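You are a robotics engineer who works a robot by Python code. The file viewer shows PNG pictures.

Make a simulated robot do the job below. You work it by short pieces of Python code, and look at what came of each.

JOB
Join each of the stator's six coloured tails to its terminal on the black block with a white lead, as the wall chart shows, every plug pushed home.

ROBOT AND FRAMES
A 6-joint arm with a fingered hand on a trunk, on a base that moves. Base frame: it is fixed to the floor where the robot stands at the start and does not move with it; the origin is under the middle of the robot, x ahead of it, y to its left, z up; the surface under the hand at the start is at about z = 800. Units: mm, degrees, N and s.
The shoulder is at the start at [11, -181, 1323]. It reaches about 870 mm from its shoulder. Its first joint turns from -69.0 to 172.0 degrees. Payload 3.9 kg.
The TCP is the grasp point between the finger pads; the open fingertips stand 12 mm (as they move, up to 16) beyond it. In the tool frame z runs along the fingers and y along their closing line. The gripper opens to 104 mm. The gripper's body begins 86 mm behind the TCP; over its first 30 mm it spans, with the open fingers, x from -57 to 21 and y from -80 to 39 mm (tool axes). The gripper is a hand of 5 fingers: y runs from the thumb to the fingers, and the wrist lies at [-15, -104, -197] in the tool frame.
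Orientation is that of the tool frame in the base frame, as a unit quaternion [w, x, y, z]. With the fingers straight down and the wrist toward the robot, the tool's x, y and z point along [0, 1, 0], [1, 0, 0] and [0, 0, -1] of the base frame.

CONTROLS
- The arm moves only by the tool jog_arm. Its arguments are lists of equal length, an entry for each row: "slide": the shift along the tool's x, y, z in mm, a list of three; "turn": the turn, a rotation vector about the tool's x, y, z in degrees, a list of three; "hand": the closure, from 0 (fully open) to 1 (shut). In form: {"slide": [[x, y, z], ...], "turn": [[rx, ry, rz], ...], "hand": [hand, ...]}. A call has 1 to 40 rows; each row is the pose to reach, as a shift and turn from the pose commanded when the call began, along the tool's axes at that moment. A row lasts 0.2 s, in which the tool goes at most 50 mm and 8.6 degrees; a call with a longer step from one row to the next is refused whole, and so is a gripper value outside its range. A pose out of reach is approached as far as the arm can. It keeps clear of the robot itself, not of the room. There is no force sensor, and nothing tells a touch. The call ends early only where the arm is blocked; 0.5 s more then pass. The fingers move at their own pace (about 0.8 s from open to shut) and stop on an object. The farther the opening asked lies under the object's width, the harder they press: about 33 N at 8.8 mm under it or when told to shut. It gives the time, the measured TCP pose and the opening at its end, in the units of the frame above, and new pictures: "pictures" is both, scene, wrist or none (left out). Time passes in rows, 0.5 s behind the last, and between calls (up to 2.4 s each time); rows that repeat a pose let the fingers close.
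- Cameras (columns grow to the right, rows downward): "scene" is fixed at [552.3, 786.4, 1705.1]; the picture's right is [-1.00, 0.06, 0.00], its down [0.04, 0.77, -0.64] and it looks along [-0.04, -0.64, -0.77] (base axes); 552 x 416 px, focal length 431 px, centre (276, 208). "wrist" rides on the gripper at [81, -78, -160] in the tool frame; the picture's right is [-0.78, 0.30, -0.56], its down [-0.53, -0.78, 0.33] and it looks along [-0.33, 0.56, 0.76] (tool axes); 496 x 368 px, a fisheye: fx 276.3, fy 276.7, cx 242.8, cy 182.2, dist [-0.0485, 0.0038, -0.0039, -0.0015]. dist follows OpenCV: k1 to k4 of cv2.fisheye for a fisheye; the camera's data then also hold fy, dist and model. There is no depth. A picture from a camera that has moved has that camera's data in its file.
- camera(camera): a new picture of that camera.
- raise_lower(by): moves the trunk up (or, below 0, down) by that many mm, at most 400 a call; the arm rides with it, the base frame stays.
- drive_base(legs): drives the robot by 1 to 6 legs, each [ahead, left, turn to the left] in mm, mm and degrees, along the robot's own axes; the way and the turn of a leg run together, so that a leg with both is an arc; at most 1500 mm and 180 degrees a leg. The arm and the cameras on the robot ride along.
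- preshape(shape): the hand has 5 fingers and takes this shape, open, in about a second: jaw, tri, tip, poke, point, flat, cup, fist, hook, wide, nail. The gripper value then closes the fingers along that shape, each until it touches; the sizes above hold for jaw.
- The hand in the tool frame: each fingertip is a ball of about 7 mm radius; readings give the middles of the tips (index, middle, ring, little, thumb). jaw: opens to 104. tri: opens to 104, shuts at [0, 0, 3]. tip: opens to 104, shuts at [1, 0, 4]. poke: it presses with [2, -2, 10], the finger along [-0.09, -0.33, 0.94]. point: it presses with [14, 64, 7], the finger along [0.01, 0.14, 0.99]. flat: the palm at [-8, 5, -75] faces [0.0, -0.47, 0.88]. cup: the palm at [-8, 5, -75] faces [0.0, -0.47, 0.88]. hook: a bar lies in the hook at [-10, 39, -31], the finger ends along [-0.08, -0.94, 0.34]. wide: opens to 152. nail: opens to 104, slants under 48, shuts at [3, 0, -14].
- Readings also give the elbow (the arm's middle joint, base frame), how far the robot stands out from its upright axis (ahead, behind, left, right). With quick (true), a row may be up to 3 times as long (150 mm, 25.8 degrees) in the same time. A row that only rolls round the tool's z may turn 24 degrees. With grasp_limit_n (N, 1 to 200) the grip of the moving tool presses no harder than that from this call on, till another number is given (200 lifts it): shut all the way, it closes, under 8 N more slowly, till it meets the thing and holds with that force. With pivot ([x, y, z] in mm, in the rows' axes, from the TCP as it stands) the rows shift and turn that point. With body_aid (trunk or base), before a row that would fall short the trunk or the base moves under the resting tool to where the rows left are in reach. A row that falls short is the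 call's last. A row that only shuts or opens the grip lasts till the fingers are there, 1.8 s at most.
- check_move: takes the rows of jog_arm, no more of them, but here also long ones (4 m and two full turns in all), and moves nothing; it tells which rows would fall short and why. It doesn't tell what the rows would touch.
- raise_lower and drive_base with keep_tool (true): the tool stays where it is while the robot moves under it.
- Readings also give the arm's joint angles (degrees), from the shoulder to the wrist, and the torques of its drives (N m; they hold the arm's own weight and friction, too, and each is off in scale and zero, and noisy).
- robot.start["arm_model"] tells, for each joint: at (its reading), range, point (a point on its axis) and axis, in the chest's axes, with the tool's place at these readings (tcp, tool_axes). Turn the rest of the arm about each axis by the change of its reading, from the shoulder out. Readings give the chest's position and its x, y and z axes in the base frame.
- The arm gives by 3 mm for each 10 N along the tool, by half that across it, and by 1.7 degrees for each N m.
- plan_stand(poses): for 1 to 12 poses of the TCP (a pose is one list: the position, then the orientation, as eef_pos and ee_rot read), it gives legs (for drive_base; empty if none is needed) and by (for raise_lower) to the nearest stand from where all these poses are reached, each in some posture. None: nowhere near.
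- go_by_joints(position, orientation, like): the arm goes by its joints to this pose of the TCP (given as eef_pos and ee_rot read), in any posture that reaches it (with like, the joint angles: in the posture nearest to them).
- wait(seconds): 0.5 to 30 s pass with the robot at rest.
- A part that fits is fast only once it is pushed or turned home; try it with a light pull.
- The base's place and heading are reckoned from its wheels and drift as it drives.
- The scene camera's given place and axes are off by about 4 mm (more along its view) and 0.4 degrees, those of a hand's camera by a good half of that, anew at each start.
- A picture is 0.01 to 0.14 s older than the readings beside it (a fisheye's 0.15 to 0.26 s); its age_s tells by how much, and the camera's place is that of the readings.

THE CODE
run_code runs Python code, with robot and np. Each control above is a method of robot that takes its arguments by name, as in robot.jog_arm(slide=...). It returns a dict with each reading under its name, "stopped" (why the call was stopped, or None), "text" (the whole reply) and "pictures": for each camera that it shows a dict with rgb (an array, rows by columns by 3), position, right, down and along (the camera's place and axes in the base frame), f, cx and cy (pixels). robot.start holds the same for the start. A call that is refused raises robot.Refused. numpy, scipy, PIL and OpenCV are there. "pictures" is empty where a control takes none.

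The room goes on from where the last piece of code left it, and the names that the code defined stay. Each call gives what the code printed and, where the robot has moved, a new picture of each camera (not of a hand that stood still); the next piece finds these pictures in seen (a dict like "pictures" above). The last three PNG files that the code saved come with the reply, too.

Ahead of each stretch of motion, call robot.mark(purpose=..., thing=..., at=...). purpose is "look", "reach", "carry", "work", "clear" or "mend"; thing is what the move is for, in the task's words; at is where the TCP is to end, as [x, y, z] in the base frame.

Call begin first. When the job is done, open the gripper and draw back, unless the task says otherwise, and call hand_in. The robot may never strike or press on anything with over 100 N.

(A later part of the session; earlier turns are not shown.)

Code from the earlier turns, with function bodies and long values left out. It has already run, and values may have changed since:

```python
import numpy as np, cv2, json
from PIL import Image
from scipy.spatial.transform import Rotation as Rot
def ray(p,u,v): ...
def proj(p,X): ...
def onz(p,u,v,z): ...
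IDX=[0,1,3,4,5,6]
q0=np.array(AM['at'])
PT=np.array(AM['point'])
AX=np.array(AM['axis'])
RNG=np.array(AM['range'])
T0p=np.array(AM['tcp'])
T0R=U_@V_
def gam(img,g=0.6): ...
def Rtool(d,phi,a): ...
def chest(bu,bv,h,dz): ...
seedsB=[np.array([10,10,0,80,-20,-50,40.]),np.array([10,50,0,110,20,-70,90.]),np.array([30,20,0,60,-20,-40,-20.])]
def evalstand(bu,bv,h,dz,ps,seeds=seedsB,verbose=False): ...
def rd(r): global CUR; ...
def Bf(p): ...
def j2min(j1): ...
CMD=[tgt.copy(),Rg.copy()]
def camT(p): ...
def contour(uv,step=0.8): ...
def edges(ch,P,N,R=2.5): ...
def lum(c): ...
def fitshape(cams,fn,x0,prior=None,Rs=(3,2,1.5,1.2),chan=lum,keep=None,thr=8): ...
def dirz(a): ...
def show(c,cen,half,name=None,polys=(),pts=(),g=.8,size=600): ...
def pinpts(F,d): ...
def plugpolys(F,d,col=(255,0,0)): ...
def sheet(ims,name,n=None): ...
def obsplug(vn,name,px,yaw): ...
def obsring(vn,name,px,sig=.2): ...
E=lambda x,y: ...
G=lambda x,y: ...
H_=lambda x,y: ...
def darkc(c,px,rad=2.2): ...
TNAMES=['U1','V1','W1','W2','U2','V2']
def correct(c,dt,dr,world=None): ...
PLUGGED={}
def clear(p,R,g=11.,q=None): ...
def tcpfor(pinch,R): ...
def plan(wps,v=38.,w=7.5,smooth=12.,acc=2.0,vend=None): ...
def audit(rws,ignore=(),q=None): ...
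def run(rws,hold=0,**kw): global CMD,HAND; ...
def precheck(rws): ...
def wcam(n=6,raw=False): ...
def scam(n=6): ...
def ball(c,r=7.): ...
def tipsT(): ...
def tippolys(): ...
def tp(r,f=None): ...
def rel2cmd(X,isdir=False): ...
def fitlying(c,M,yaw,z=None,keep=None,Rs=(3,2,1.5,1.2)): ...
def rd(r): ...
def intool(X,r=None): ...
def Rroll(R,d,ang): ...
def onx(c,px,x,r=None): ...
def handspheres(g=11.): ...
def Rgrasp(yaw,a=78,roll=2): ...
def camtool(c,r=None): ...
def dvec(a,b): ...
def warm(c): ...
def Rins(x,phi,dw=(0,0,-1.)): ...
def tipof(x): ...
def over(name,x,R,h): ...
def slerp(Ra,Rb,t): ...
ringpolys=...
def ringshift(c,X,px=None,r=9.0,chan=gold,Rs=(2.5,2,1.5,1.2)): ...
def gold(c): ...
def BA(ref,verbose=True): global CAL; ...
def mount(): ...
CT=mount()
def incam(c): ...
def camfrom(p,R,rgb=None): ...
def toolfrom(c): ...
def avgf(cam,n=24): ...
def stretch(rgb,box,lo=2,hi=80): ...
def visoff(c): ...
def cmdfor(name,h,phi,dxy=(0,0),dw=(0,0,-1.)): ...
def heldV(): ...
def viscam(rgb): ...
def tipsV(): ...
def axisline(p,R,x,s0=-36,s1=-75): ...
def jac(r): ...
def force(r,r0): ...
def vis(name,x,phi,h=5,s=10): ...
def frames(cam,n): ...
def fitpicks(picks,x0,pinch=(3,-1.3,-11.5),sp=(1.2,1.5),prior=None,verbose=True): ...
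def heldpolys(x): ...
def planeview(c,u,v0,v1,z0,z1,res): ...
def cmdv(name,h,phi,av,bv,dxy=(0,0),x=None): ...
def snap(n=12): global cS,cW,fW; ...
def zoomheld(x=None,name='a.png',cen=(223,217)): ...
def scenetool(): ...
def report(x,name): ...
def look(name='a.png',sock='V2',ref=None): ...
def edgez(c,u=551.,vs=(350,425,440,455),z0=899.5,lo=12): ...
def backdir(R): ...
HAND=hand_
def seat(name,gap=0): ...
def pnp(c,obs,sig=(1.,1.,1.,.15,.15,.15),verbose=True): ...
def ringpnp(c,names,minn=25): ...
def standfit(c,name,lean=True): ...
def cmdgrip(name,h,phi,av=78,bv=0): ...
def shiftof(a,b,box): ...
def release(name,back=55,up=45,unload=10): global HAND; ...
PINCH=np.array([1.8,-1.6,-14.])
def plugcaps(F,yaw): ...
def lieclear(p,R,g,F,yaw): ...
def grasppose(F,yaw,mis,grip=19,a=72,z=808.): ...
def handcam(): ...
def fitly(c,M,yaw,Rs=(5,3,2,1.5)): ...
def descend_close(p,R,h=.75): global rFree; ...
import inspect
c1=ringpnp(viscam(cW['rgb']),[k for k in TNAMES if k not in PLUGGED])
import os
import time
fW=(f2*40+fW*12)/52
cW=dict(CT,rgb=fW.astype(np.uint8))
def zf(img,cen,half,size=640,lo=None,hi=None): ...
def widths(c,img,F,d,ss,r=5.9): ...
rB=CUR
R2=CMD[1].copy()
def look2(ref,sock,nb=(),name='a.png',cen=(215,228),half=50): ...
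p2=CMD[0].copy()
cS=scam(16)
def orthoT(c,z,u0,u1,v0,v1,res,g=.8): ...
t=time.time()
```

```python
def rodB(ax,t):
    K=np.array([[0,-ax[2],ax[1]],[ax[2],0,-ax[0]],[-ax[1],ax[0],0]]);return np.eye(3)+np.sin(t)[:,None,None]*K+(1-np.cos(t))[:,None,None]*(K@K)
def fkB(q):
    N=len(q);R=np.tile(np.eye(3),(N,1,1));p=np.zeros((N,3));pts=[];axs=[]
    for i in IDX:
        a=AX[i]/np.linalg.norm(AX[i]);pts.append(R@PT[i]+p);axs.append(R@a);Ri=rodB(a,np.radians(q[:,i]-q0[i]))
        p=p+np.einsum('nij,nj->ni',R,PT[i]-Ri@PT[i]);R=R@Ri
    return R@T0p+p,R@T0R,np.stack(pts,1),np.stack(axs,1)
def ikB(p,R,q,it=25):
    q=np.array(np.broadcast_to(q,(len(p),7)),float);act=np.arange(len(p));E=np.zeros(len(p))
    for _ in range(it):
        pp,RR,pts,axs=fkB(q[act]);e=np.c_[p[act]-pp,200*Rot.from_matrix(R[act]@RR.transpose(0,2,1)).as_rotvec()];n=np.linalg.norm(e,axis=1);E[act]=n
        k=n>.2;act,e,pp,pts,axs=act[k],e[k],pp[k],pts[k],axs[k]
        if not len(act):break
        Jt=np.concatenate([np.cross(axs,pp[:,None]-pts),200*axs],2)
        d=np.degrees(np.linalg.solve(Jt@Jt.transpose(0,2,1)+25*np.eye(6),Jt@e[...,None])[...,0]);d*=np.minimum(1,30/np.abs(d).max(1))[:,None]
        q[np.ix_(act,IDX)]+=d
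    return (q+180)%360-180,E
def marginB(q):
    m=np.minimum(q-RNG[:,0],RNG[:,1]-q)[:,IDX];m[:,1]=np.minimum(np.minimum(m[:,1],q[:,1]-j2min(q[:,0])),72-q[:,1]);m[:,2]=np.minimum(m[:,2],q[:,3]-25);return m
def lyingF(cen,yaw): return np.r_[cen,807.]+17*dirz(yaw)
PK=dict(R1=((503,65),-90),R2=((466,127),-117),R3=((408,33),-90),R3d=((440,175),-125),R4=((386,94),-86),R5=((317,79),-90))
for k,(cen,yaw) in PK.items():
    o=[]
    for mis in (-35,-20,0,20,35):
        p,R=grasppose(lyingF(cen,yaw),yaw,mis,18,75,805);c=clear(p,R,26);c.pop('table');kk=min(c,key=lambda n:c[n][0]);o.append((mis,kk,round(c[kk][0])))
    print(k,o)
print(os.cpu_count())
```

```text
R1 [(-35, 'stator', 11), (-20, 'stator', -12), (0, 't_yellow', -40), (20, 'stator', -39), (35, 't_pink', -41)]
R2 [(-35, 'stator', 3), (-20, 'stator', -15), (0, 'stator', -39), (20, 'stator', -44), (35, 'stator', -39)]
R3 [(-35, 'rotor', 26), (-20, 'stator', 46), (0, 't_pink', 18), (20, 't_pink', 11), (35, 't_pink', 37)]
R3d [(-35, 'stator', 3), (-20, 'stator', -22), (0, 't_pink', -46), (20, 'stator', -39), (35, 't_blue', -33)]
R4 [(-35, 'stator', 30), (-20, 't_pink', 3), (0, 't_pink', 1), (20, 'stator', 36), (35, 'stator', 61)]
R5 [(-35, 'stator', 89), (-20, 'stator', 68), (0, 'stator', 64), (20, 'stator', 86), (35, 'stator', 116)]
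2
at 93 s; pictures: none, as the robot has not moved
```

```python
def RgraspM(yaw,a=72,roll=2):
    return Rroll(Rtool(dirz(yaw),yaw+90,-a),dirz(yaw),roll)
def graspposeM(F,yaw,mis,grip=19,a=72,z=805.):
    R=RgraspM(yaw+mis,a,2);return np.r_[(F-grip*dirz(yaw))[:2],z]-R@PINCH,R
print(Rgrasp(90,72,2),RgraspM(-90,72,2))
for k,(cen,yaw) in PK.items():
    o=[]
    for mis in (-35,-20,0,20,35):
        p,R=graspposeM(lyingF(cen,yaw),yaw,mis,18,75,805);c=clear(p,R,26);tb=c.pop('table');kk=min(c,key=lambda n:c[n][0]);o.append((mis,kk,round(c[kk][0]),c[kk][1]))
    print(k,o,tb)
PIN0=np.array([3,-2.8,-10.3])
def inspose(name,fdir,a,s=19,h=-10):
    """fdir: direction of the fingers; a>0: pin along +x, a<0: pin along -x"""
    phi=fdir+90 if a>0 else fdir-90
    R=Rins(np.r_[0,0,0,a,0],phi);return CAL['pts'][name]+[0,0,h+10+s]-R@PIN0,R
for a in (78,-72,-80):
  for k in ['red','green','purple','blue','yellow','pink']:
    o=[]
    for fd in range(-75,91,15):
        p,R=inspose(k,fd,a);c=clear(p,R,11);kk=min(c,key=lambda n:c[n][0] if n!='t_'+k else c[n][0]+8);o.append('%d:%s%d'%(fd,kk.replace('t_','')[:3],round(c[kk][0])))
    print(a,k,' '.join(o))
```

```text
[[-0.   1.   0. ]
 [ 1.  -0.   0.3]
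 [ 0.3  0.  -1. ]] [[ 0.   1.   0. ]
 [ 1.   0.  -0.3]
 [-0.3  0.  -1. ]]
R1 [(-35, 'stator', 15, 85), (-20, 'stator', 50, 57), (0, 'stator', 47, 11), (20, 'stator', 43, 6), (35, 'stator', 39, 6)] (-2.7632405575068333, 0)
R2 [(-35, 'stator', 3, 85), (-20, 'stator', 40, 85), (0, 'stator', 38, 11), (20, 'stator', 34, 6), (35, 'stator', 30, 6)] (-2.7632405575068333, 0)
R3 [(-35, 'stator', 109, 85), (-20, 'rotor', 124, 6), (0, 'rotor', 133, 72), (20, 'rotor', 130, 50), (35, 'rotor', 129, 50)] (-2.7632405575068333, 0)
R3d [(-35, 'stator', 34, 85), (-20, 'stator', 50, 57), (0, 'stator', 48, 11), (20, 'stator', 42, 6), (35, 'stator', 41, 6)] (-2.7632405575068333, 0)
R4 [(-35, 'stator', 125, 11), (-20, 'stator', 124, 9), (0, 'stator', 117, 6), (20, 'stator', 117, 6), (35, 'stator', 122, 6)] (-2.7632405575068333, 0)
R5 [(-35, 'stator', 194, 11), (-20, 'stator', 193, 9), (0, 'stator', 187, 6), (20, 'stator', 186, 6), (35, 'stator', 190, 6)] (-2.7632405575068333, 0)
78 red -75:pur14 -60:pur15 -45:pur20 -30:blu16 -15:pur18 0:pur15 15:pur14 30:pur13 45:gre14 60:gre15 75:wal-3 90:wal-61
78 green -75:red18 -60:red15 -45:red14 -30:red13 -15:yel14 0:yel15 15:pin19 30:pin20 45:eas11 60:eas3 75:wal-2 90:wal-60
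78 purple -75:pur14 -60:blu20 -45:blu17 -30:blu15 -15:blu14 0:blu15 15:blu20 30:pin16 45:blu18 60:blu15 75:blu14 90:wal-12
78 blue -75:pur14 -60:pur20 -45:blu14 -30:blu14 -15:blu14 0:pin20 15:pin17 30:pin15 45:pin14 60:pin15 75:pin20 90:yel16
78 yellow -75:pin14 -60:pin15 -45:blu19 -30:blu20 -15:pin18 0:pin15 15:pin14 30:pin13 45:eas-13 60:eas-24 75:eas-15 90:wal-10
78 pink -75:blu18 -60:blu15 -45:blu14 -30:blu13 -15:blu14 0:blu20 15:pin14 30:pin14 45:pin14 60:eas5 75:rot6 90:yel15
-72 red -75:wal-2 -60:pur-9 -45:pur-10 -30:pur-8 -15:blu-13 0:blu-10 15:pin-9 30:pin-9 45:yel-13 60:yel-10 75:gre-10 90:gre-8
-72 green -75:pur-13 -60:pur-10 -45:blu-9 -30:blu-9 -15:pin-13 0:pin-10 15:yel-10 30:yel-8 45:yel-3 60:yel11 75:yel19 90:yel17
-72 purple -75:pur12 -60:pur12 -45:blu16 -30:blu8 -15:blu-2 0:blu-9 15:blu-10 30:blu-8 45:pin-13 60:pin-10 75:yel-9 90:yel-9
-72 blue -75:pur17 -60:pur19 -45:blu12 -30:blu12 -15:blu12 0:blu12 15:pin16 30:pin8 45:pin-2 60:pin-9 75:pin-10 90:pin-8
-72 yellow -75:blu-13 -60:blu-10 -45:pin-10 -30:pin-8 -15:pin-3 0:pin11 15:pin19 30:pin17 45:pin17 60:pin19 75:yel12 90:yel12
-72 pink -75:blu-3 -60:blu11 -45:blu19 -30:blu17 -15:blu17 0:blu19 15:pin12 30:pin12 45:pin12 60:pin12 75:yel16 90:yel8
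-80 red -75:pur-3 -60:pur-10 -45:pur-10 -30:pur-8 -15:blu-17 0:blu-18 15:blu-10 30:pin-15 45:pin-21 60:yel-18 75:gre-10 90:gre-8
-80 green -75:pur-17 -60:pur-18 -45:pur-10 -30:blu-14 -15:blu-21 0:pin-18 15:yel-10 30:yel-8 45:yel-4 60:sta8 75:sta13 90:yel15
-80 purple -75:pur10 -60:pur10 -45:blu14 -30:blu8 -15:blu-3 0:blu-10 15:blu-10 30:blu-8 45:pin-17 60:pin-18 75:pin-10 90:yel-14
-80 blue -75:pur16 -60:blu10 -45:blu10 -30:blu10 -15:blu10 0:blu10 15:pin14 30:pin8 45:pin-3 60:pin-10 75:pin-10 90:pin-8
-80 yellow -75:pur-21 -60:blu-18 -45:blu-10 -30:pin-8 -15:pin-4 0:sta8 15:sta13 30:pin15 45:pin16 60:yel10 75:yel10 90:yel10
-80 pink -75:blu-4 -60:sta7 -45:sta13 -30:blu15 -15:blu16 0:pin10 15:pin10 30:pin10 45:pin10 60:pin10 75:yel14 90:yel8
at 93 s; pictures: none, as the robot has not moved
```

```python
G={}
for k,(cen,yaw) in PK.items():
    G['M'+k]=[(m,)+graspposeM(lyingF(cen,yaw),yaw,m,18,74,805) for m in (-20,0,25)]
for k,ms in dict(R1=(-35,-50),R2=(-35,-50),R3=(-35,-15),R4=(-35,),R5=(-35,-10)).items():
    cen,yaw=PK[k];G['X'+k]=[(m,)+grasppose(lyingF(cen,yaw),yaw,m,18,75,805) for m in ms]
for k,(cen,yaw,ms) in dict(L3=((413,479),90,(-20,0)),L4=((347,539),96,(-25,0)),L5=((313,521),90,(-20,0))).items():
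    G[k]=[(m,)+grasppose(lyingF(cen,yaw),yaw,m,18,74,805) for m in ms]
for k,fs in dict(red=(-45,-15,15),green=(-30,0,30),purple=(-45,-15,15)).items(): G['X'+k]=[(f,)+inspose(k,f,78) for f in fs]
for k,fs in dict(green=(62,75),purple=(-45,-30),blue=(-30,0,20),yellow=(5,30,60),pink=(-10,25,60)).items(): G['M'+k]=[(f,)+inspose(k,f,-72) for f in fs]
for k in ('W2','W1','U1'): G[k]=[(f,)+inspose(k,f,78) for f in (-50,-25,0)]
allp=[(g,o) for g in G for o in G[g]];PPs=np.array([o[1] for g,o in allp]);RRs=np.array([o[2] for g,o in allp])
SB=[np.array([10,30,0,80,-20,-55,20.]),np.array([10,40,0,80,60,-70,-60.]),np.array([10,40,0,80,-60,-70,110.])]
def standq(stands,PPs,RRs,seeds=SB):
    P_=[];R_=[]
    for s in stands:
        cp,cR=chest(*s);P_.append((PPs-cp)@cR);R_.append(cR.T@RRs)
    P_=np.concatenate(P_);R_=np.concatenate(R_);best=np.full(len(P_),-99.);Q=np.zeros((len(P_),7))
    wr=P_+R_@np.array([-15,-104,-197.]);near=np.linalg.norm(wr-[40,-150,0],axis=1)<800
    for sd in seeds:
        k=np.where((best<12)&near)[0];q,e=ikB(P_[k],R_[k],sd,18);m=np.where((e<1)&(q[:,5]<0),marginB(q).min(1),-99);u=m>best[k];best[k[u]]=m[u];Q[k[u]]=q[u]
    return best.reshape(len(stands),-1),Q.reshape(len(stands),-1,7)
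t=time.time();b,Q=standq([(-129,255,72,27)],PPs,RRs);print(time.time()-t)
for g in G: print(g,[(o[0],int(b[0,i]),Q[0,i,IDX].astype(int).tolist() if b[0,i]>-30 else None) for i,(gg,o) in enumerate(allp) if gg==g])
```

```text
0.10818982124328613
MR1 [(-20, 11, [-54, 55, 84, 11, -56, 116]), (0, 4, [-61, 55, 82, -5, -41, 117]), (25, 0, [-66, 57, 71, -47, -22, 141])]
MR2 [(-20, 22, [-36, 49, 87, 23, -84, 122]), (0, 21, [-44, 49, 91, 11, -73, 114]), (25, 11, [-54, 50, 92, -3, -56, 109])]
MR3 [(-20, -1, [-67, 50, 97, 0, -60, 128]), (0, -5, [-71, 48, 93, -19, -48, 127]), (25, -9, [-75, 50, 83, -53, -33, 142])]
MR3d [(-20, 18, [-26, 43, 87, 21, -96, 124]), (0, 27, [-33, 42, 92, 10, -87, 113]), (25, 22, [-43, 43, 96, -2, -71, 103])]
MR4 [(-20, 7, [-58, 43, 102, -4, -69, 118]), (0, 1, [-64, 43, 100, -19, -55, 115]), (25, -5, [-71, 47, 92, -45, -37, 124])]
MR5 [(-20, 5, [-60, 32, 108, -12, -75, 118]), (0, 0, [-66, 31, 105, -27, -60, 112]), (25, -6, [-72, 35, 98, -48, -42, 118])]
XR1 [(-35, -99, None), (-50, -99, None)]
XR2 [(-35, -99, None), (-50, -99, None)]
XR3 [(-35, 13, [-26, 58, 38, 112, -87, -136]), (-15, 12, [-31, 59, 51, 103, -86, -141])]
XR4 [(-35, 9, [-36, 62, 61, 117, -77, -124])]
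XR5 [(-35, 4, [-56, 67, 78, 131, -59, -123]), (-10, 5, [-53, 66, 86, 108, -65, -124])]
L3 [(-20, 14, [-3, 14, 79, -27, -66, 108]), (0, 18, [-9, 19, 84, -19, -53, 93])]
L4 [(-25, 7, [2, 3, 76, -38, -68, 107]), (0, 7, [-4, 8, 83, -27, -53, 85])]
L5 [(-20, 0, [-2, 0, 81, -42, -70, 108]), (0, 2, [-8, 3, 87, -35, -57, 91])]
Xred [(-45, 9, [-33, 62, 78, -26, -65, 44]), (-15, -99, None), (15, -99, None)]
Xgreen [(-30, -99, None), (0, -99, None), (30, 0, [-45, 71, 27, -143, -74, 157])]
Xpurple [(-45, 14, [-31, 57, 88, -29, -74, 38]), (-15, -99, None), (15, -99, None)]
Mgreen [(62, -17, [-83, 80, 59, -62, -53, -77]), (75, -1, [-64, 73, 43, -102, -49, -59])]
Mpurple [(-45, -99, None), (-30, 5, [17, 36, 46, -30, -108, -166])]
Mblue [(-30, -4, [1, 38, 68, -22, -119, -164]), (0, 11, [-26, 47, 92, -20, -103, -160]), (20, 10, [-50, 61, 101, -18, -89, -145])]
Myellow [(5, -6, [-65, 78, 95, 8, -88, -124]), (30, -99, None), (60, -99, None)]
Mpink [(-10, 5, [-32, 53, 93, -7, -109, -150]), (25, -99, None), (60, -99, None)]
W2 [(-50, -4, [30, 26, 20, -74, -55, 40]), (-25, 23, [7, 34, 48, -72, -37, 40]), (0, 24, [-5, 47, 51, -113, -19, 89])]
W1 [(-50, 33, [2, 29, 58, -57, -66, 29]), (-25, 33, [-15, 38, 71, -61, -47, 39]), (0, 19, [-29, 52, 68, -91, -32, 79])]
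U1 [(-50, 16, [18, 23, 41, -66, -63, 30]), (-25, 33, [0, 30, 61, -67, -44, 32]), (0, 27, [-13, 44, 64, -93, -24, 68])]
at 93 s; pictures: none, as the robot has not moved
```

```python
SB=[np.array([10,30,0,80,-20,-55,20.]),np.array([10,40,0,80,0,-80,-140.]),np.array([0,40,0,80,-30,-70,110.]),np.array([0,50,0,60,100,-80,-130.])]
stands=[(u,v,h,dz) for u in (-130,-60,0) for v in (-100,0,100,190,270) for h in (0,15,30,45,60) for dz in (27,-90)]
t=time.time();B_,Q_=standq(stands,PPs,RRs,SB);print(time.time()-t)
gs=list(G);GB=np.array([[B_[s,[i for i,(gg,o) in enumerate(allp) if gg==g]].max() for g in gs] for s in range(len(stands))])
def top(names,n=6):
    ix=[gs.index(k) for k in names];m=GB[:,ix].min(1);print(names)
    for s in np.argsort(-m)[:n]: print('  ',stands[s],GB[s,ix].astype(int))
top(['MR1','MR2','MR3d','MR4','MR5','Mgreen','Mblue','Myellow','Mpink','Xred'])
top(['MR1','MR2','MR3d','MR4','MR5','Mgreen','Mblue','Myellow','Mpink','Xred','Mpurple'])
top(['MR1','MR2','MR4','MR5','Mgreen','Mblue','Myellow','Mpink','Xred','Xpurple','XR3','W2'])
top(['XR1','XR2','XR3','XR4','XR5','Xred','Xgreen','Xpurple'])
top(['L3','L4','L5','Xpurple','Xred','W2','W1','XR3'])
top(['MR3d','Mpurple','W2','L3'])
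```

```text
4.448774814605713
['MR1', 'MR2', 'MR3d', 'MR4', 'MR5', 'Mgreen', 'Mblue', 'Myellow', 'Mpink', 'Xred']
   (-130, 190, 45, -90) [32 25 17 26 18 20 24 18 23 40]
   (-130, 270, 30, -90) [34 23 14 27 20 35 15 35 29 34]
   (-130, 270, 30, 27) [31 19 13 21 20 37 10 38 33 27]
   (-60, 270, 30, -90) [30 13  7 18 11 30  7 30 21 29]
   (-60, 190, 45, 27) [30 15 12 17  9 22  8 19  7 30]
   (-130, 190, 30, -90) [30 13  7 14  9 40  6 38 33 40]
['MR1', 'MR2', 'MR3d', 'MR4', 'MR5', 'Mgreen', 'Mblue', 'Myellow', 'Mpink', 'Xred', 'Mpurple']
   (-60, 270, 45, 27) [34 23 14 23 15  9  5  2  4 30  0]
   (0, 190, 45, 27) [26  6  1  9  0 10  1 17  7 30  4]
   (-130, 270, 60, 27) [23 32 33 21 16 -1  0  6 12 27  4]
   (0, 270, 30, -90) [27  7 -1 11  7 24  0 25  7 24  4]
   (0, 270, 45, 27) [31 18  6 15  6  5  5  0  3 31 -2]
   (-60, 270, 30, -90) [30 13  7 18 11 30  7 30 21 29 -2]
['MR1', 'MR2', 'MR4', 'MR5', 'Mgreen', 'Mblue', 'Myellow', 'Mpink', 'Xred', 'Xpurple', 'XR3', 'W2']
   (-60, 270, 30, 27) [25 13 18 15 37  5 34 15 31 37  3  9]
   (-60, 100, 60, 27) [32 15 14  2 17  3 13  7 34 26 22 11]
   (-60, 270, 45, 27) [34 23 23 15  9  5  2  4 30 33 13 18]
   (0, 190, 45, 27) [26  6  9  0 10  1 17  7 30 31 17 20]
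   (-130, 190, 45, -90) [32 25 26 18 20 24 18 23 40 35  0 22]
   (0, 270, 45, 27) [31 18 15  6  5  5  0  3 31 30 19 24]
['XR1', 'XR2', 'XR3', 'XR4', 'XR5', 'Xred', 'Xgreen', 'Xpurple']
   (0, 100, 60, 27) [22 25 20 25 32 29 28 21]
   (0, 270, 45, 27) [16 24 19 19 22 31 31 30]
   (-60, 100, 60, 27) [15 27 22 20 28 34 33 26]
   (0, 0, 60, 27) [25 35 23 14 20 34 31 21]
   (0, 190, 60, 27) [18 14 16 18 26 26 23 34]
   (0, -100, 60, 27) [23 32 15 12 14 25 37 17]
['L3', 'L4', 'L5', 'Xpurple', 'Xred', 'W2', 'W1', 'XR3']
   (-130, 100, 60, -90) [ 9  1 -4 33 40 16 32  7]
   (-130, 270, 60, 27) [12  2 -4 32 27 14 30 15]
   (-130, 190, 60, 27) [12  4  0 36 37 -4 35 18]
   (-130, 190, 60, -90) [13  2 -3 36 29 37 33 -6]
   (-60, 0, 60, -90) [ 2  0 -6 37 33  7 18 14]
   (-60, 100, 60, 27) [ 3 -2 -6 26 34 11 27 22]
['MR3d', 'Mpurple', 'W2', 'L3']
   (-130, 270, 60, 27) [33  4 14 12]
   (-60, 190, 60, 27) [15  4 29  2]
   (-60, 270, 60, 27) [25  0 36  0]
   (-130, 270, 60, -90) [11 -1 37 15]
   (0, 100, 60, 27) [ 4  0 23 -3]
   (-60, 190, 60, -90) [14 -4 32  0]
at 93 s; pictures: none, as the robot has not moved
```

```python
PLUGGED['U2']=1;LEAD={'V2':'L1','U2':'L2'}
F3,y3=fitly(cS,(413,479),90,Rs=(2.5,2,1.5))
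pg,Rg=grasppose(F3,y3,-5,17,72,805);ph=pg+[0,0,22]
def release_to(name,wps,unload=-1.5,back=50,up=40,v=36,w=7.5):
    global HAND
    bd=backdir(CMD[1]);p0=CMD[0]+[0,0,unload];R0=CMD[1].copy()
    rw=[(p0,R0,1.)]*(abs(unload)>3)+[(p0,R0,.77),(p0+bd*5+[0,0,1],R0,.77),(p0+bd*18+[0,0,7],R0,.77)]
    sv=(CMD[0].copy(),HAND);CMD[0]=rw[-1][0];HAND=.77
    try: rw+=plan([(p0+bd*back+[0,0,up],R0,.77)]+wps,v=v,w=w,smooth=14,acc=1.6)
    finally: CMD[0],HAND=sv
    audit(rw,ignore=('p_'+name,'t_'+name));return rw
R0=CMD[1].copy()
rw=release_to('U2',[(np.array([500,462,940.]),slerp(R0,Rg,.55),.76),(ph+[8,-3,45],slerp(R0,Rg,.97),.75),(ph,Rg,.75)]);precheck(rw)
print(pg)
for p,R,h in rw: print(p,{k:round(v[0]) for k,v in clear(p,R,104*(1-h)).items() if v[0]<25})
```

```text
lying [414.4 477.3  90.5] 0.46 [45]
22 rows; joint margins [55.7 19.7 22.9 98.1 36.3 74.8] end q [ -9.9  20.7  88.7 -19.5 -58.1  97.2] | near: {'p_V2': (14.4, 'row0', 's14'), 'block': (15.8, 'row0', 's6'), 'table': (19.4, 'row21', 's0')}
check: every row is in reach
[416.7 479.7 791.2]
[655.2 396.2 923.9] {'block': 16, 'p_V2': 14, 'p_U2': 0}
[651.1 399.1 924.9] {'block': 17, 'p_V2': 19, 'p_U2': 2}
[640.5 406.6 930.9] {'block': 23, 'p_U2': 11}
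[631.9 412.7 941.8] {'p_U2': 20}
[613.5 424.6 960.5] {}
[599.4 430.  960.8] {}
[586.  434.3 958. ] {}
[572.6 438.6 955.2] {}
[559.2 442.9 952.4] {}
[545.8 447.2 949.6] {}
[532.4 451.6 946.8] {}
[519.  455.9 944. ] {}
[505.7 460.1 940.8] {}
[493.3 463.3 932.5] {}
[481.7 465.6 920.1] {}
[470.1 467.8 907.6] {}
[458.6 470.1 895. ] {}
[447.  472.4 882.4] {}
[435.5 474.6 869.8] {}
[425.  476.9 853. ] {}
[418.6 479.  823.8] {}
[416.7 479.7 813.2] {'table': 19}
at 93 s; pictures: scene, wrist
```

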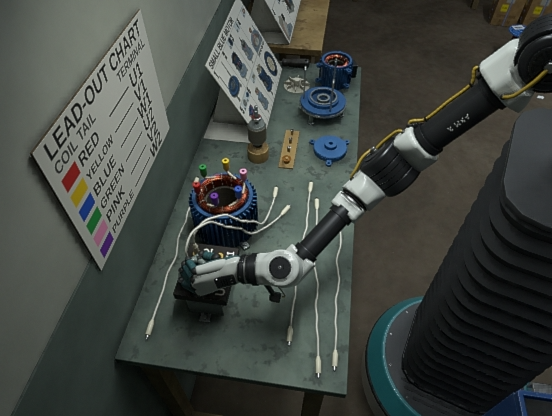

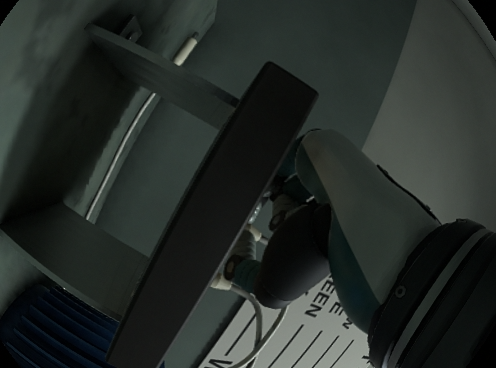

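```python
run(release('U2',unload=-1.5),grasp_limit_n=15)
snap(10);c2=ringpnp(viscam(cW['rgb']),[k for k in TNAMES if k not in PLUGGED]);standfit(c2,'U2');standfit(c2,'V2')
im1=show(c2,proj(c2,CAL['pts']['U2']+[0,-20,15]),50,polys=seat('U2',.5)+seat('V2',.5),size=800,g=.6)
R0=CMD[1].copy()
rw=plan([(np.array([500,462,940.]),slerp(R0,Rg,.55),.76),(ph+[8,-3,45],slerp(R0,Rg,.97),.75),(ph,Rg,.75)],v=38,w=8,smooth=14);audit(rw)
robot.mark(purpose='reach',thing='white lead, left plug (for W2)',at=Bf(pg))
run(rw)
ch=handcam();F3,y3=fitly(ch,F3[:2]-17*dirz(y3)[:2],y3)
sheet([im1,show(ch,(232,215),50,polys=plugpolys(F3,dirz(y3)),size=800,g=.8)],'a.png')
```

```text
9 rows; joint margins [ 70.6  36.6  22.9  98.1  59.1 138.8] end q [  4.6  31.2  65.9 -57.2 -55.9  17.7] | near: {'p_V2': (14.4, 'row2', 's14'), 'block': (15.8, 'row2', 's6')}
t 95.5 T [611.2 426.8 969.1] gap 23.6 q [  4.3  31.2  66.9 -56.8 -56.4  16.9] stop None
   meas-cmd [ 0.9 -1.2  0.2] rot [-0.1  0.3  0.1] tips [1.8, 19.7, -13.4] [2.2, -20.9, -14.4] tau [ 9.6 11.1  6.3 -0.9 -0.5  0. ]
pnp [-0.   -2.07 -0.08 -0.04  0.02  0.03] res [-0.3  0.4  0.2  0.  -0.  -0.4]
U2 gap, side, lean [ 1.7 -0.5 -1.5] 0.34 [84]
V2 gap, side, lean [ 1.8 -0.4 -0.8] 0.39 [86]
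17 rows; joint margins [ 55.7  19.7  41.9 108.1  36.4  74.8] end q [ -9.9  20.7  88.6 -19.5 -58.   97.2] | near: {'table': (19.4, 'row16', 's0')}
t 99.3 T [414.7 478.3 814.5] gap 24.2 q [-10.2  20.3  89.5 -19.9 -58.5  97.1] stop None
   meas-cmd [-2.  -1.4  1.3] rot [0.1 0.  0.1] tips [1.8, 19.7, -13.4] [2.2, -20.9, -14.4] tau [ 5.2  7.9  7.5 -1.3  0.1 -0. ]
lying [415.7 481.   92.5] 0.49 [117]
at 99 s; pictures: scene, wrist, a.png
```

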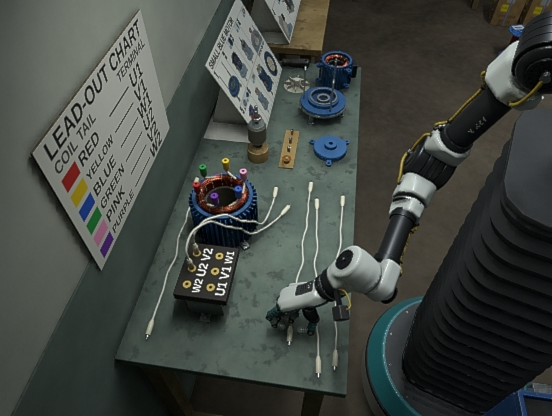

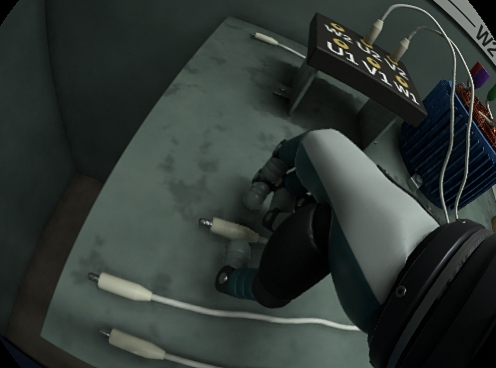

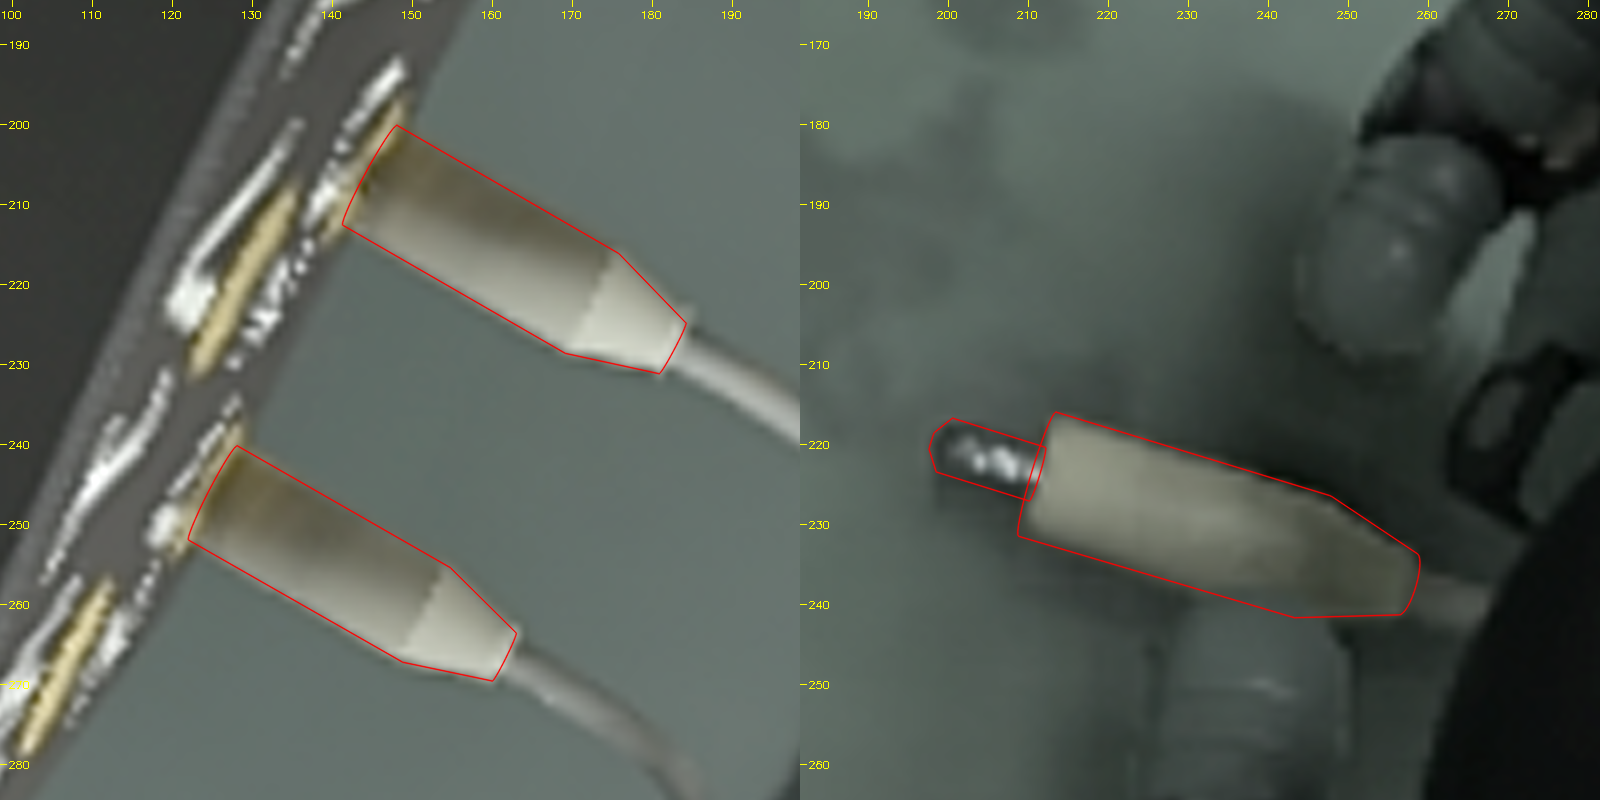

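```python
pg,Rg=grasppose(F3,y3,-4,17,72,805)
robot.mark(purpose='reach',thing='white lead, left plug (for W2)',at=Bf(pg))
descend_close(pg,Rg);snap(8)
def shownow(name='a.png',x=None):
    sheet([show(cW,(243,200),120,size=700,g=.7),show(cW,(232,220),36,polys=heldpolys(x) if x is not None else (),size=700,g=.6)],name)
shownow(x=np.array([19,-2.5,-5,72,-3.]))
```

```text
t 102.3 T [418.6 483.6 793.6] gap 5.5 q [ -9.   20.   84.1 -20.1 -52.5  95.7] stop None
   meas-cmd [0.7 0.1 2.4] rot [0.2 0.1 0.1] tips [4.0, 8.8, -12.9] [2.5, -13.1, -14.1] tau [ 4.7  7.3  6.1 -0.9 -0.  -0.1]
force (3.2, array([-1.5, -1. ,  4.6]))
at 102 s; pictures: scene, wrist, a.png
```

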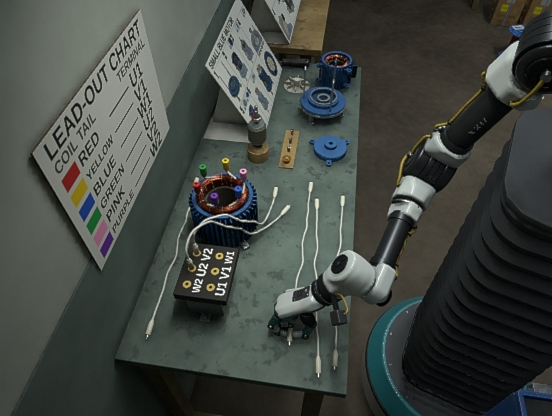

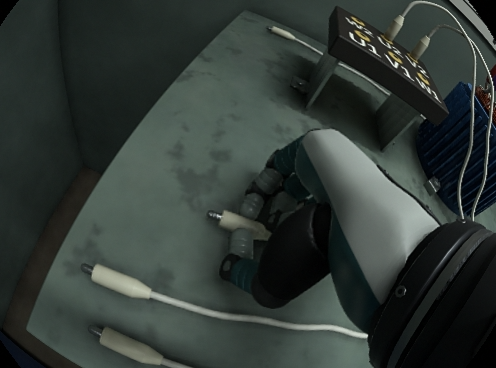

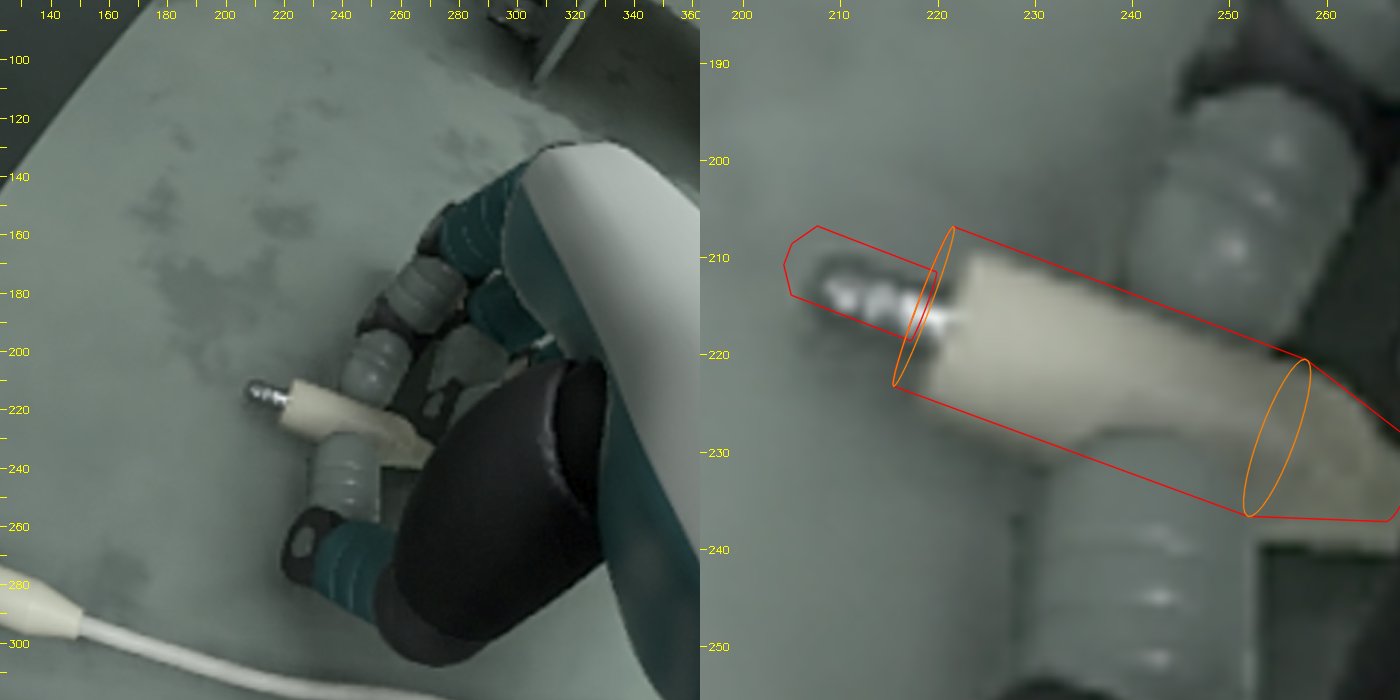

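```python
HX=np.array([17,-3,-8,82,1.]);OFF=(np.array([-.5,.5,.5]),np.eye(3))
def lift(n=(5,13,21,29)):
    global CMD
    p0,R0=CMD[0].copy(),CMD[1].copy();return [(p0+[0,0,z],R0,1.) for z in n]
def after(rw,wps,**kw):
    global HAND
    sv=(CMD[0].copy(),CMD[1].copy(),HAND);CMD[0],CMD[1],HAND=rw[-1]
    try: return rw+plan(wps,**kw)
    finally: CMD[0],CMD[1],HAND=sv
pH,RH=cmdv('W2',42,55,78,2);p0,R0=CMD[0].copy(),CMD[1].copy()
rl=lift()
rw=after(rl,[(p0+[12,-2,95],slerp(R0,RH,.15),1.),(np.array([520,462,965.]),slerp(R0,RH,.62),1.),(pH+[-18,5,10],slerp(R0,RH,.96),1.),(pH,RH,1.)],v=34,w=7.5,smooth=16)
audit(rw);ok=precheck(rw)
print([np.round(p+R@tipof(HX)).tolist() for p,R,h in rw[8:]])
robot.mark(purpose='carry',thing='white lead plug to terminal W2',at=Bf(pH))
if ok:
    run(rw[:4],grasp_limit_n=5)
    if 2.5<CUR['finger_gap']<8:
        run(rw[4:],grasp_limit_n=15)
snap(30);rA=CUR
def hoverlook(name='a.png',cen=(222,217)):
    global c1
    c1=ringpnp(viscam(cW['rgb']),[k for k in TNAMES if k not in PLUGGED],minn=15);print(visoff(c1)[0])
    box=(cen[0]-16,cen[1]-12,cen[0]+10,cen[1]+12)
    sheet([show(c1,(160,200),90,polys=ringpolys(TNAMES)+sum([seat(k,.5) for k in PLUGGED],[]),size=640,g=.7),show(dict(CT,rgb=stretch(fW,box,1,97)),(cen[0]-2,cen[1]),16,size=640,g=1),show(dict(CT,rgb=stretch(fW,(215,205,268,242),1,90)),(247,228),24,size=640,g=.9)],name)
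hoverlook()
```

```text
21 rows; joint margins [ 56.   19.2  29.1 106.7  36.9  76.5] end q [ 12.1  33.1  54.1 -57.3 -48.6  20.4] | near: {'table': (2.1, 'row0', 's0')}
check: every row is in reach
[[445.0, 502.0, 910.0], [456.0, 499.0, 918.0], [468.0, 496.0, 926.0], [479.0, 492.0, 933.0], [491.0, 487.0, 942.0], [505.0, 482.0, 949.0], [524.0, 476.0, 951.0], [547.0, 470.0, 951.0], [569.0, 463.0, 951.0], [592.0, 455.0, 952.0], [616.0, 448.0, 951.0], [635.0, 441.0, 945.0], [642.0, 439.0, 942.0]]
t 104.1 T [416.6 483.2 820.8] gap 5.2 q [-10.4  21.7  90.7 -17.4 -57.7  94.1] stop None
   meas-cmd [-1.3 -0.4  0.6] rot [ 0.1 -0.   0.1] tips [4.0, 8.8, -12.9] [2.5, -13.1, -14.1] tau [ 6.1  8.7  7.2 -1.2  0.2 -0.1]
t 108.6 T [653.7 433.4 967.7] gap 3.7 q [ 11.   33.2  56.3 -56.4 -49.6  19.4] stop None
   meas-cmd [-0.6 -1.3  0.8] rot [ 0.  -0.   0.3] tips [3.8, 7.7, -13.0] [3.8, -13.1, -15.0] tau [10.2 13.1  6.8 -0.7 -0.6 -0. ]
pnp [-0.12 -0.24  0.26 -0.02 -0.04 -0.01] res [-0.1 -0.3 -0.3  0.3  0.3 -0.2  0.3  0.3]
[-0.6  0.3  0.8]
at 109 s; pictures: scene, wrist, a.png
```

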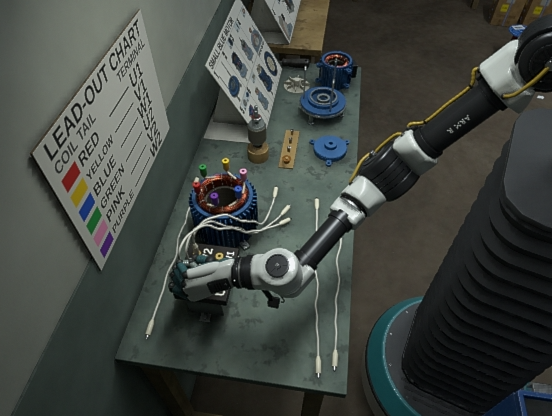

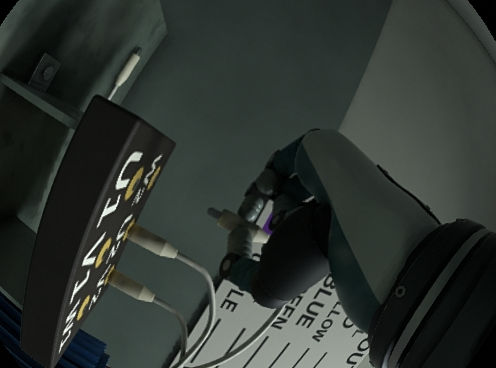

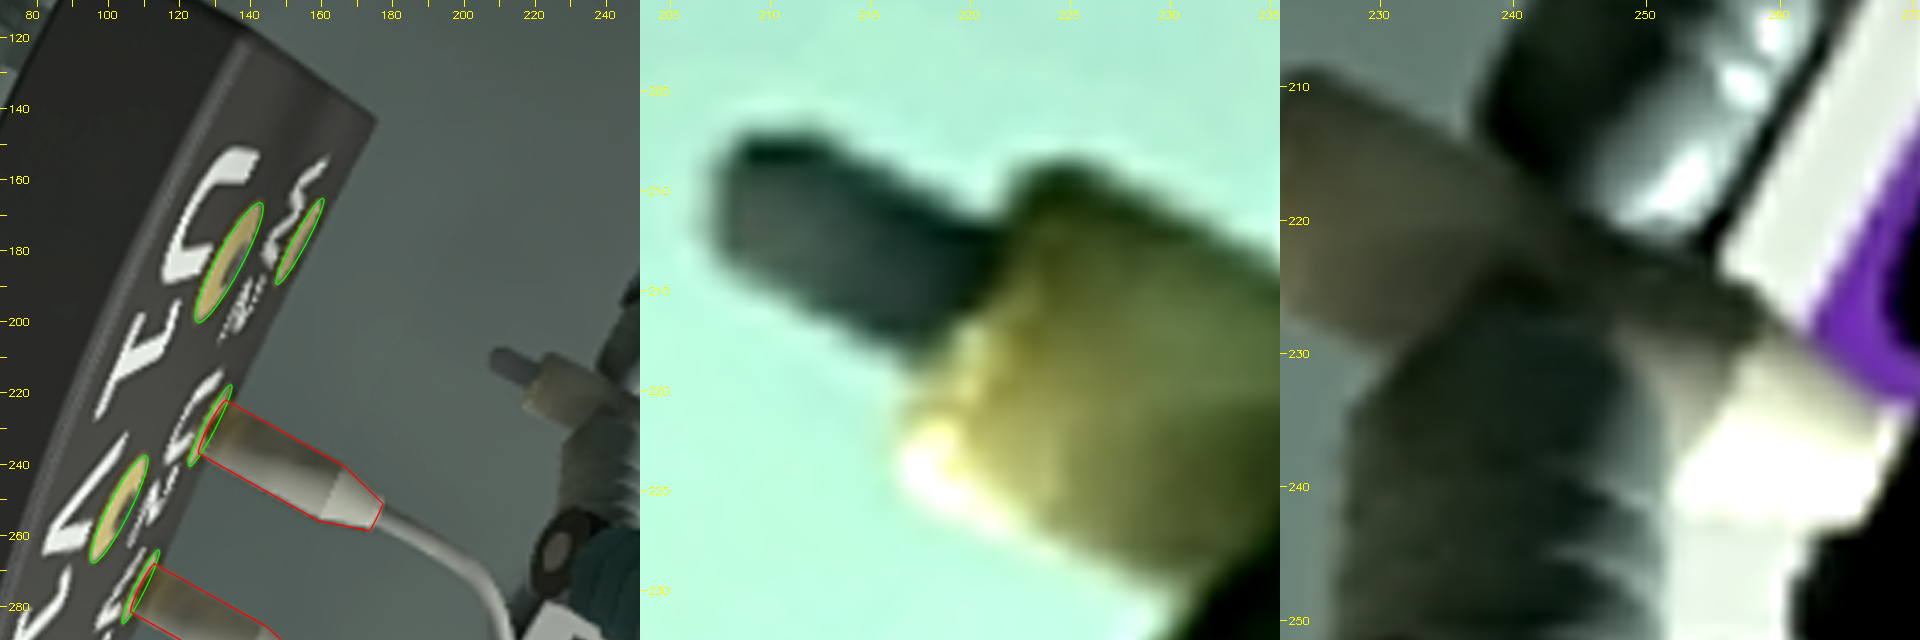

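```python
c=dict(CT,rgb=cW['rgb'])
def mk(**kw): 
    sg=dict(tip=.6,rim=.5,side=.4,pinside=.5,rear=1.2,rim2=.5,face=.6);return [(CT,k,px,sg[k]) for k,v in kw.items() for px in v]
pk=mk(tip=[(207,210.3)],pinside=[(216,209.6),(212,216.2)],rim=[(221.8,210.2),(216.6,220.5),(223.8,212.5),(222.3,217.5),(220,221.5)],side=[(228,210),(235,213.3),(222,227.6),(229,230.6),(256,223.8)],rim2=[(258.2,227),(257,232),(255,236.5),(252.3,240)])
x=fitpicks(pk,[17,-3,-8,82,0],pinch=(3.5,-3.3,-10.3));OFF=visoff(c1);report(x,'W2');zoomheld(x,cen=(219,215))
```

```text
held [18.5 -4.  -7.5 83.  -2.5] +- [0.5 0.6 1.1 1.5 0.9] tip [28.4 -4.4 -6.3] grip from face 15.3 res [-0.2 -0.9  0.6 -0.7 -0.6 -0.6 -0.7  0.2  0.2  0.6  0.9  1.4  0.7  0.4 -0.7 -1.1 -0.4  0.6 -0.  -0.6]
tip - socket [-1.1 -1.5 40.8] lean [-6.7 -0.8]
at 109 s; pictures: a.png
```

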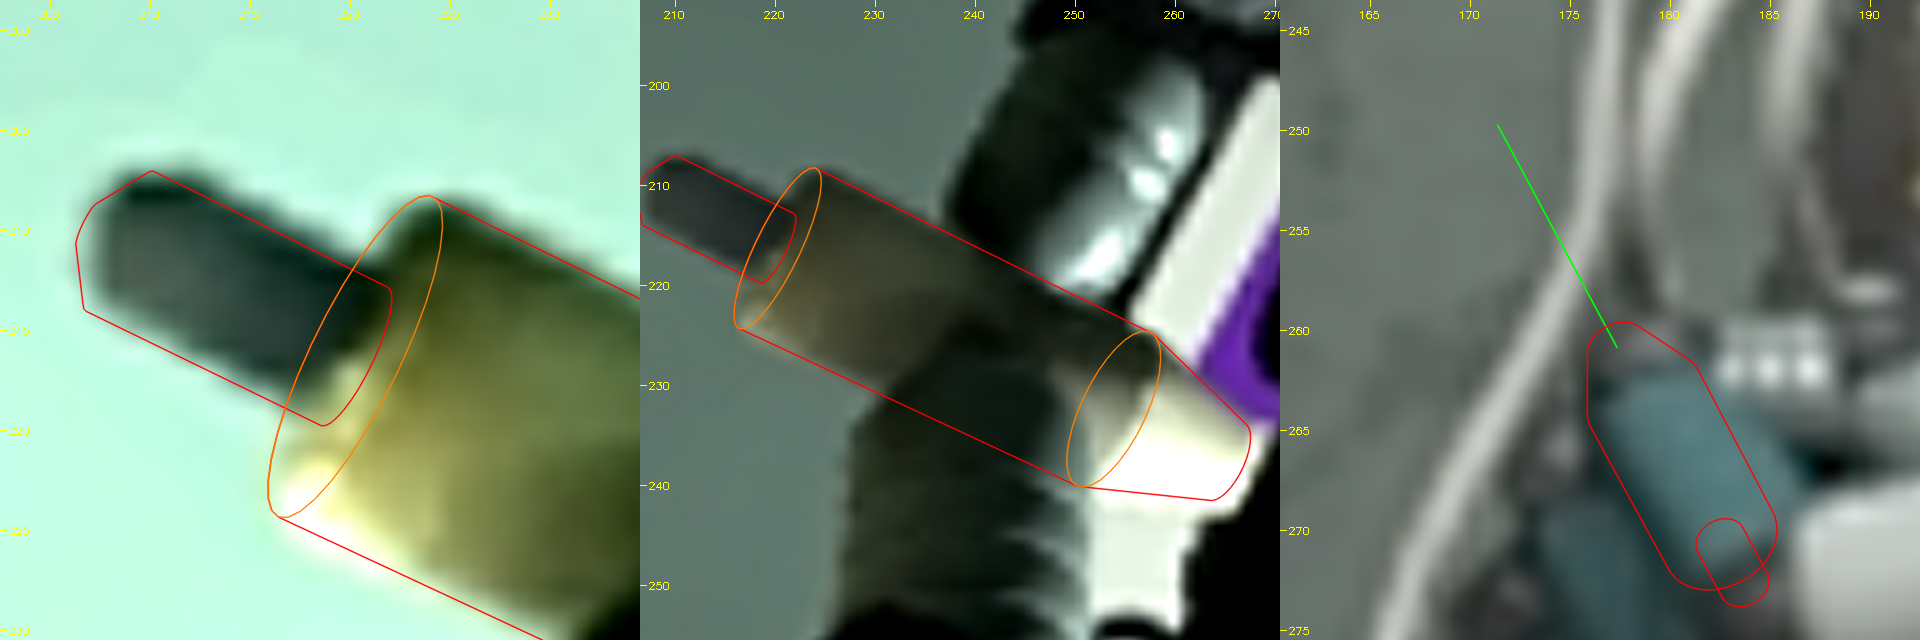

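```python
HX=x.copy();ref={k:standfit(c1,k) for k in PLUGGED}
p1,R1=cmdv('W2',2,55,80,-1,dxy=(.7,.3))
rw=plan([(p1+[0,0,14],R1,1.),(p1,R1,1.)],v=12,smooth=4);audit(rw)
robot.mark(purpose='carry',thing='white lead plug to terminal W2',at=Bf(p1))
run(rw,grasp_limit_n=15);rB=CUR
look2(rB,'W2',['U2','V2'],cen=(205,240),half=66)
```

```text
V2 gap, side, lean [ 1.5 -0.6 -1.3] 0.38 [98]
U2 gap, side, lean [ 1.1 -0.8 -2.2] 0.27 [104]
6 rows; joint margins [ 78.   39.1  15.5  90.2  66.5 134.1] end q [ 15.5  30.8  40.5 -73.8 -45.6  37.9] | near: {'p_U2': (16.3, 'row3', 's15'), 'block': (22.0, 'row5', 's20')}
t 110.7 T [655.4 434.9 929.9] gap 3.7 q [ 14.7  30.8  42.4 -72.6 -46.3  36.4] stop None
   meas-cmd [ 0.9 -0.9  1.1] rot [-0.1 -0.1  0. ] tips [3.8, 7.7, -13.0] [3.7, -12.5, -14.4] tau [11.1 11.9  6.3 -0.5 -0.7  0. ]
U2 gap, side, lean [-1.2  0.5  0.3] 0.51 [66]
V2 gap, side, lean [-0.3 -0.6 -1.2] 0.38 [68]
edge [887.7 897.2 897.4 897.4] force (0.0, array([0., 0., 0.]))
tip - socket [0.7 0.3 2. ] lean [-3.4  0.5]
at 111 s; pictures: scene, wrist, a.png
```

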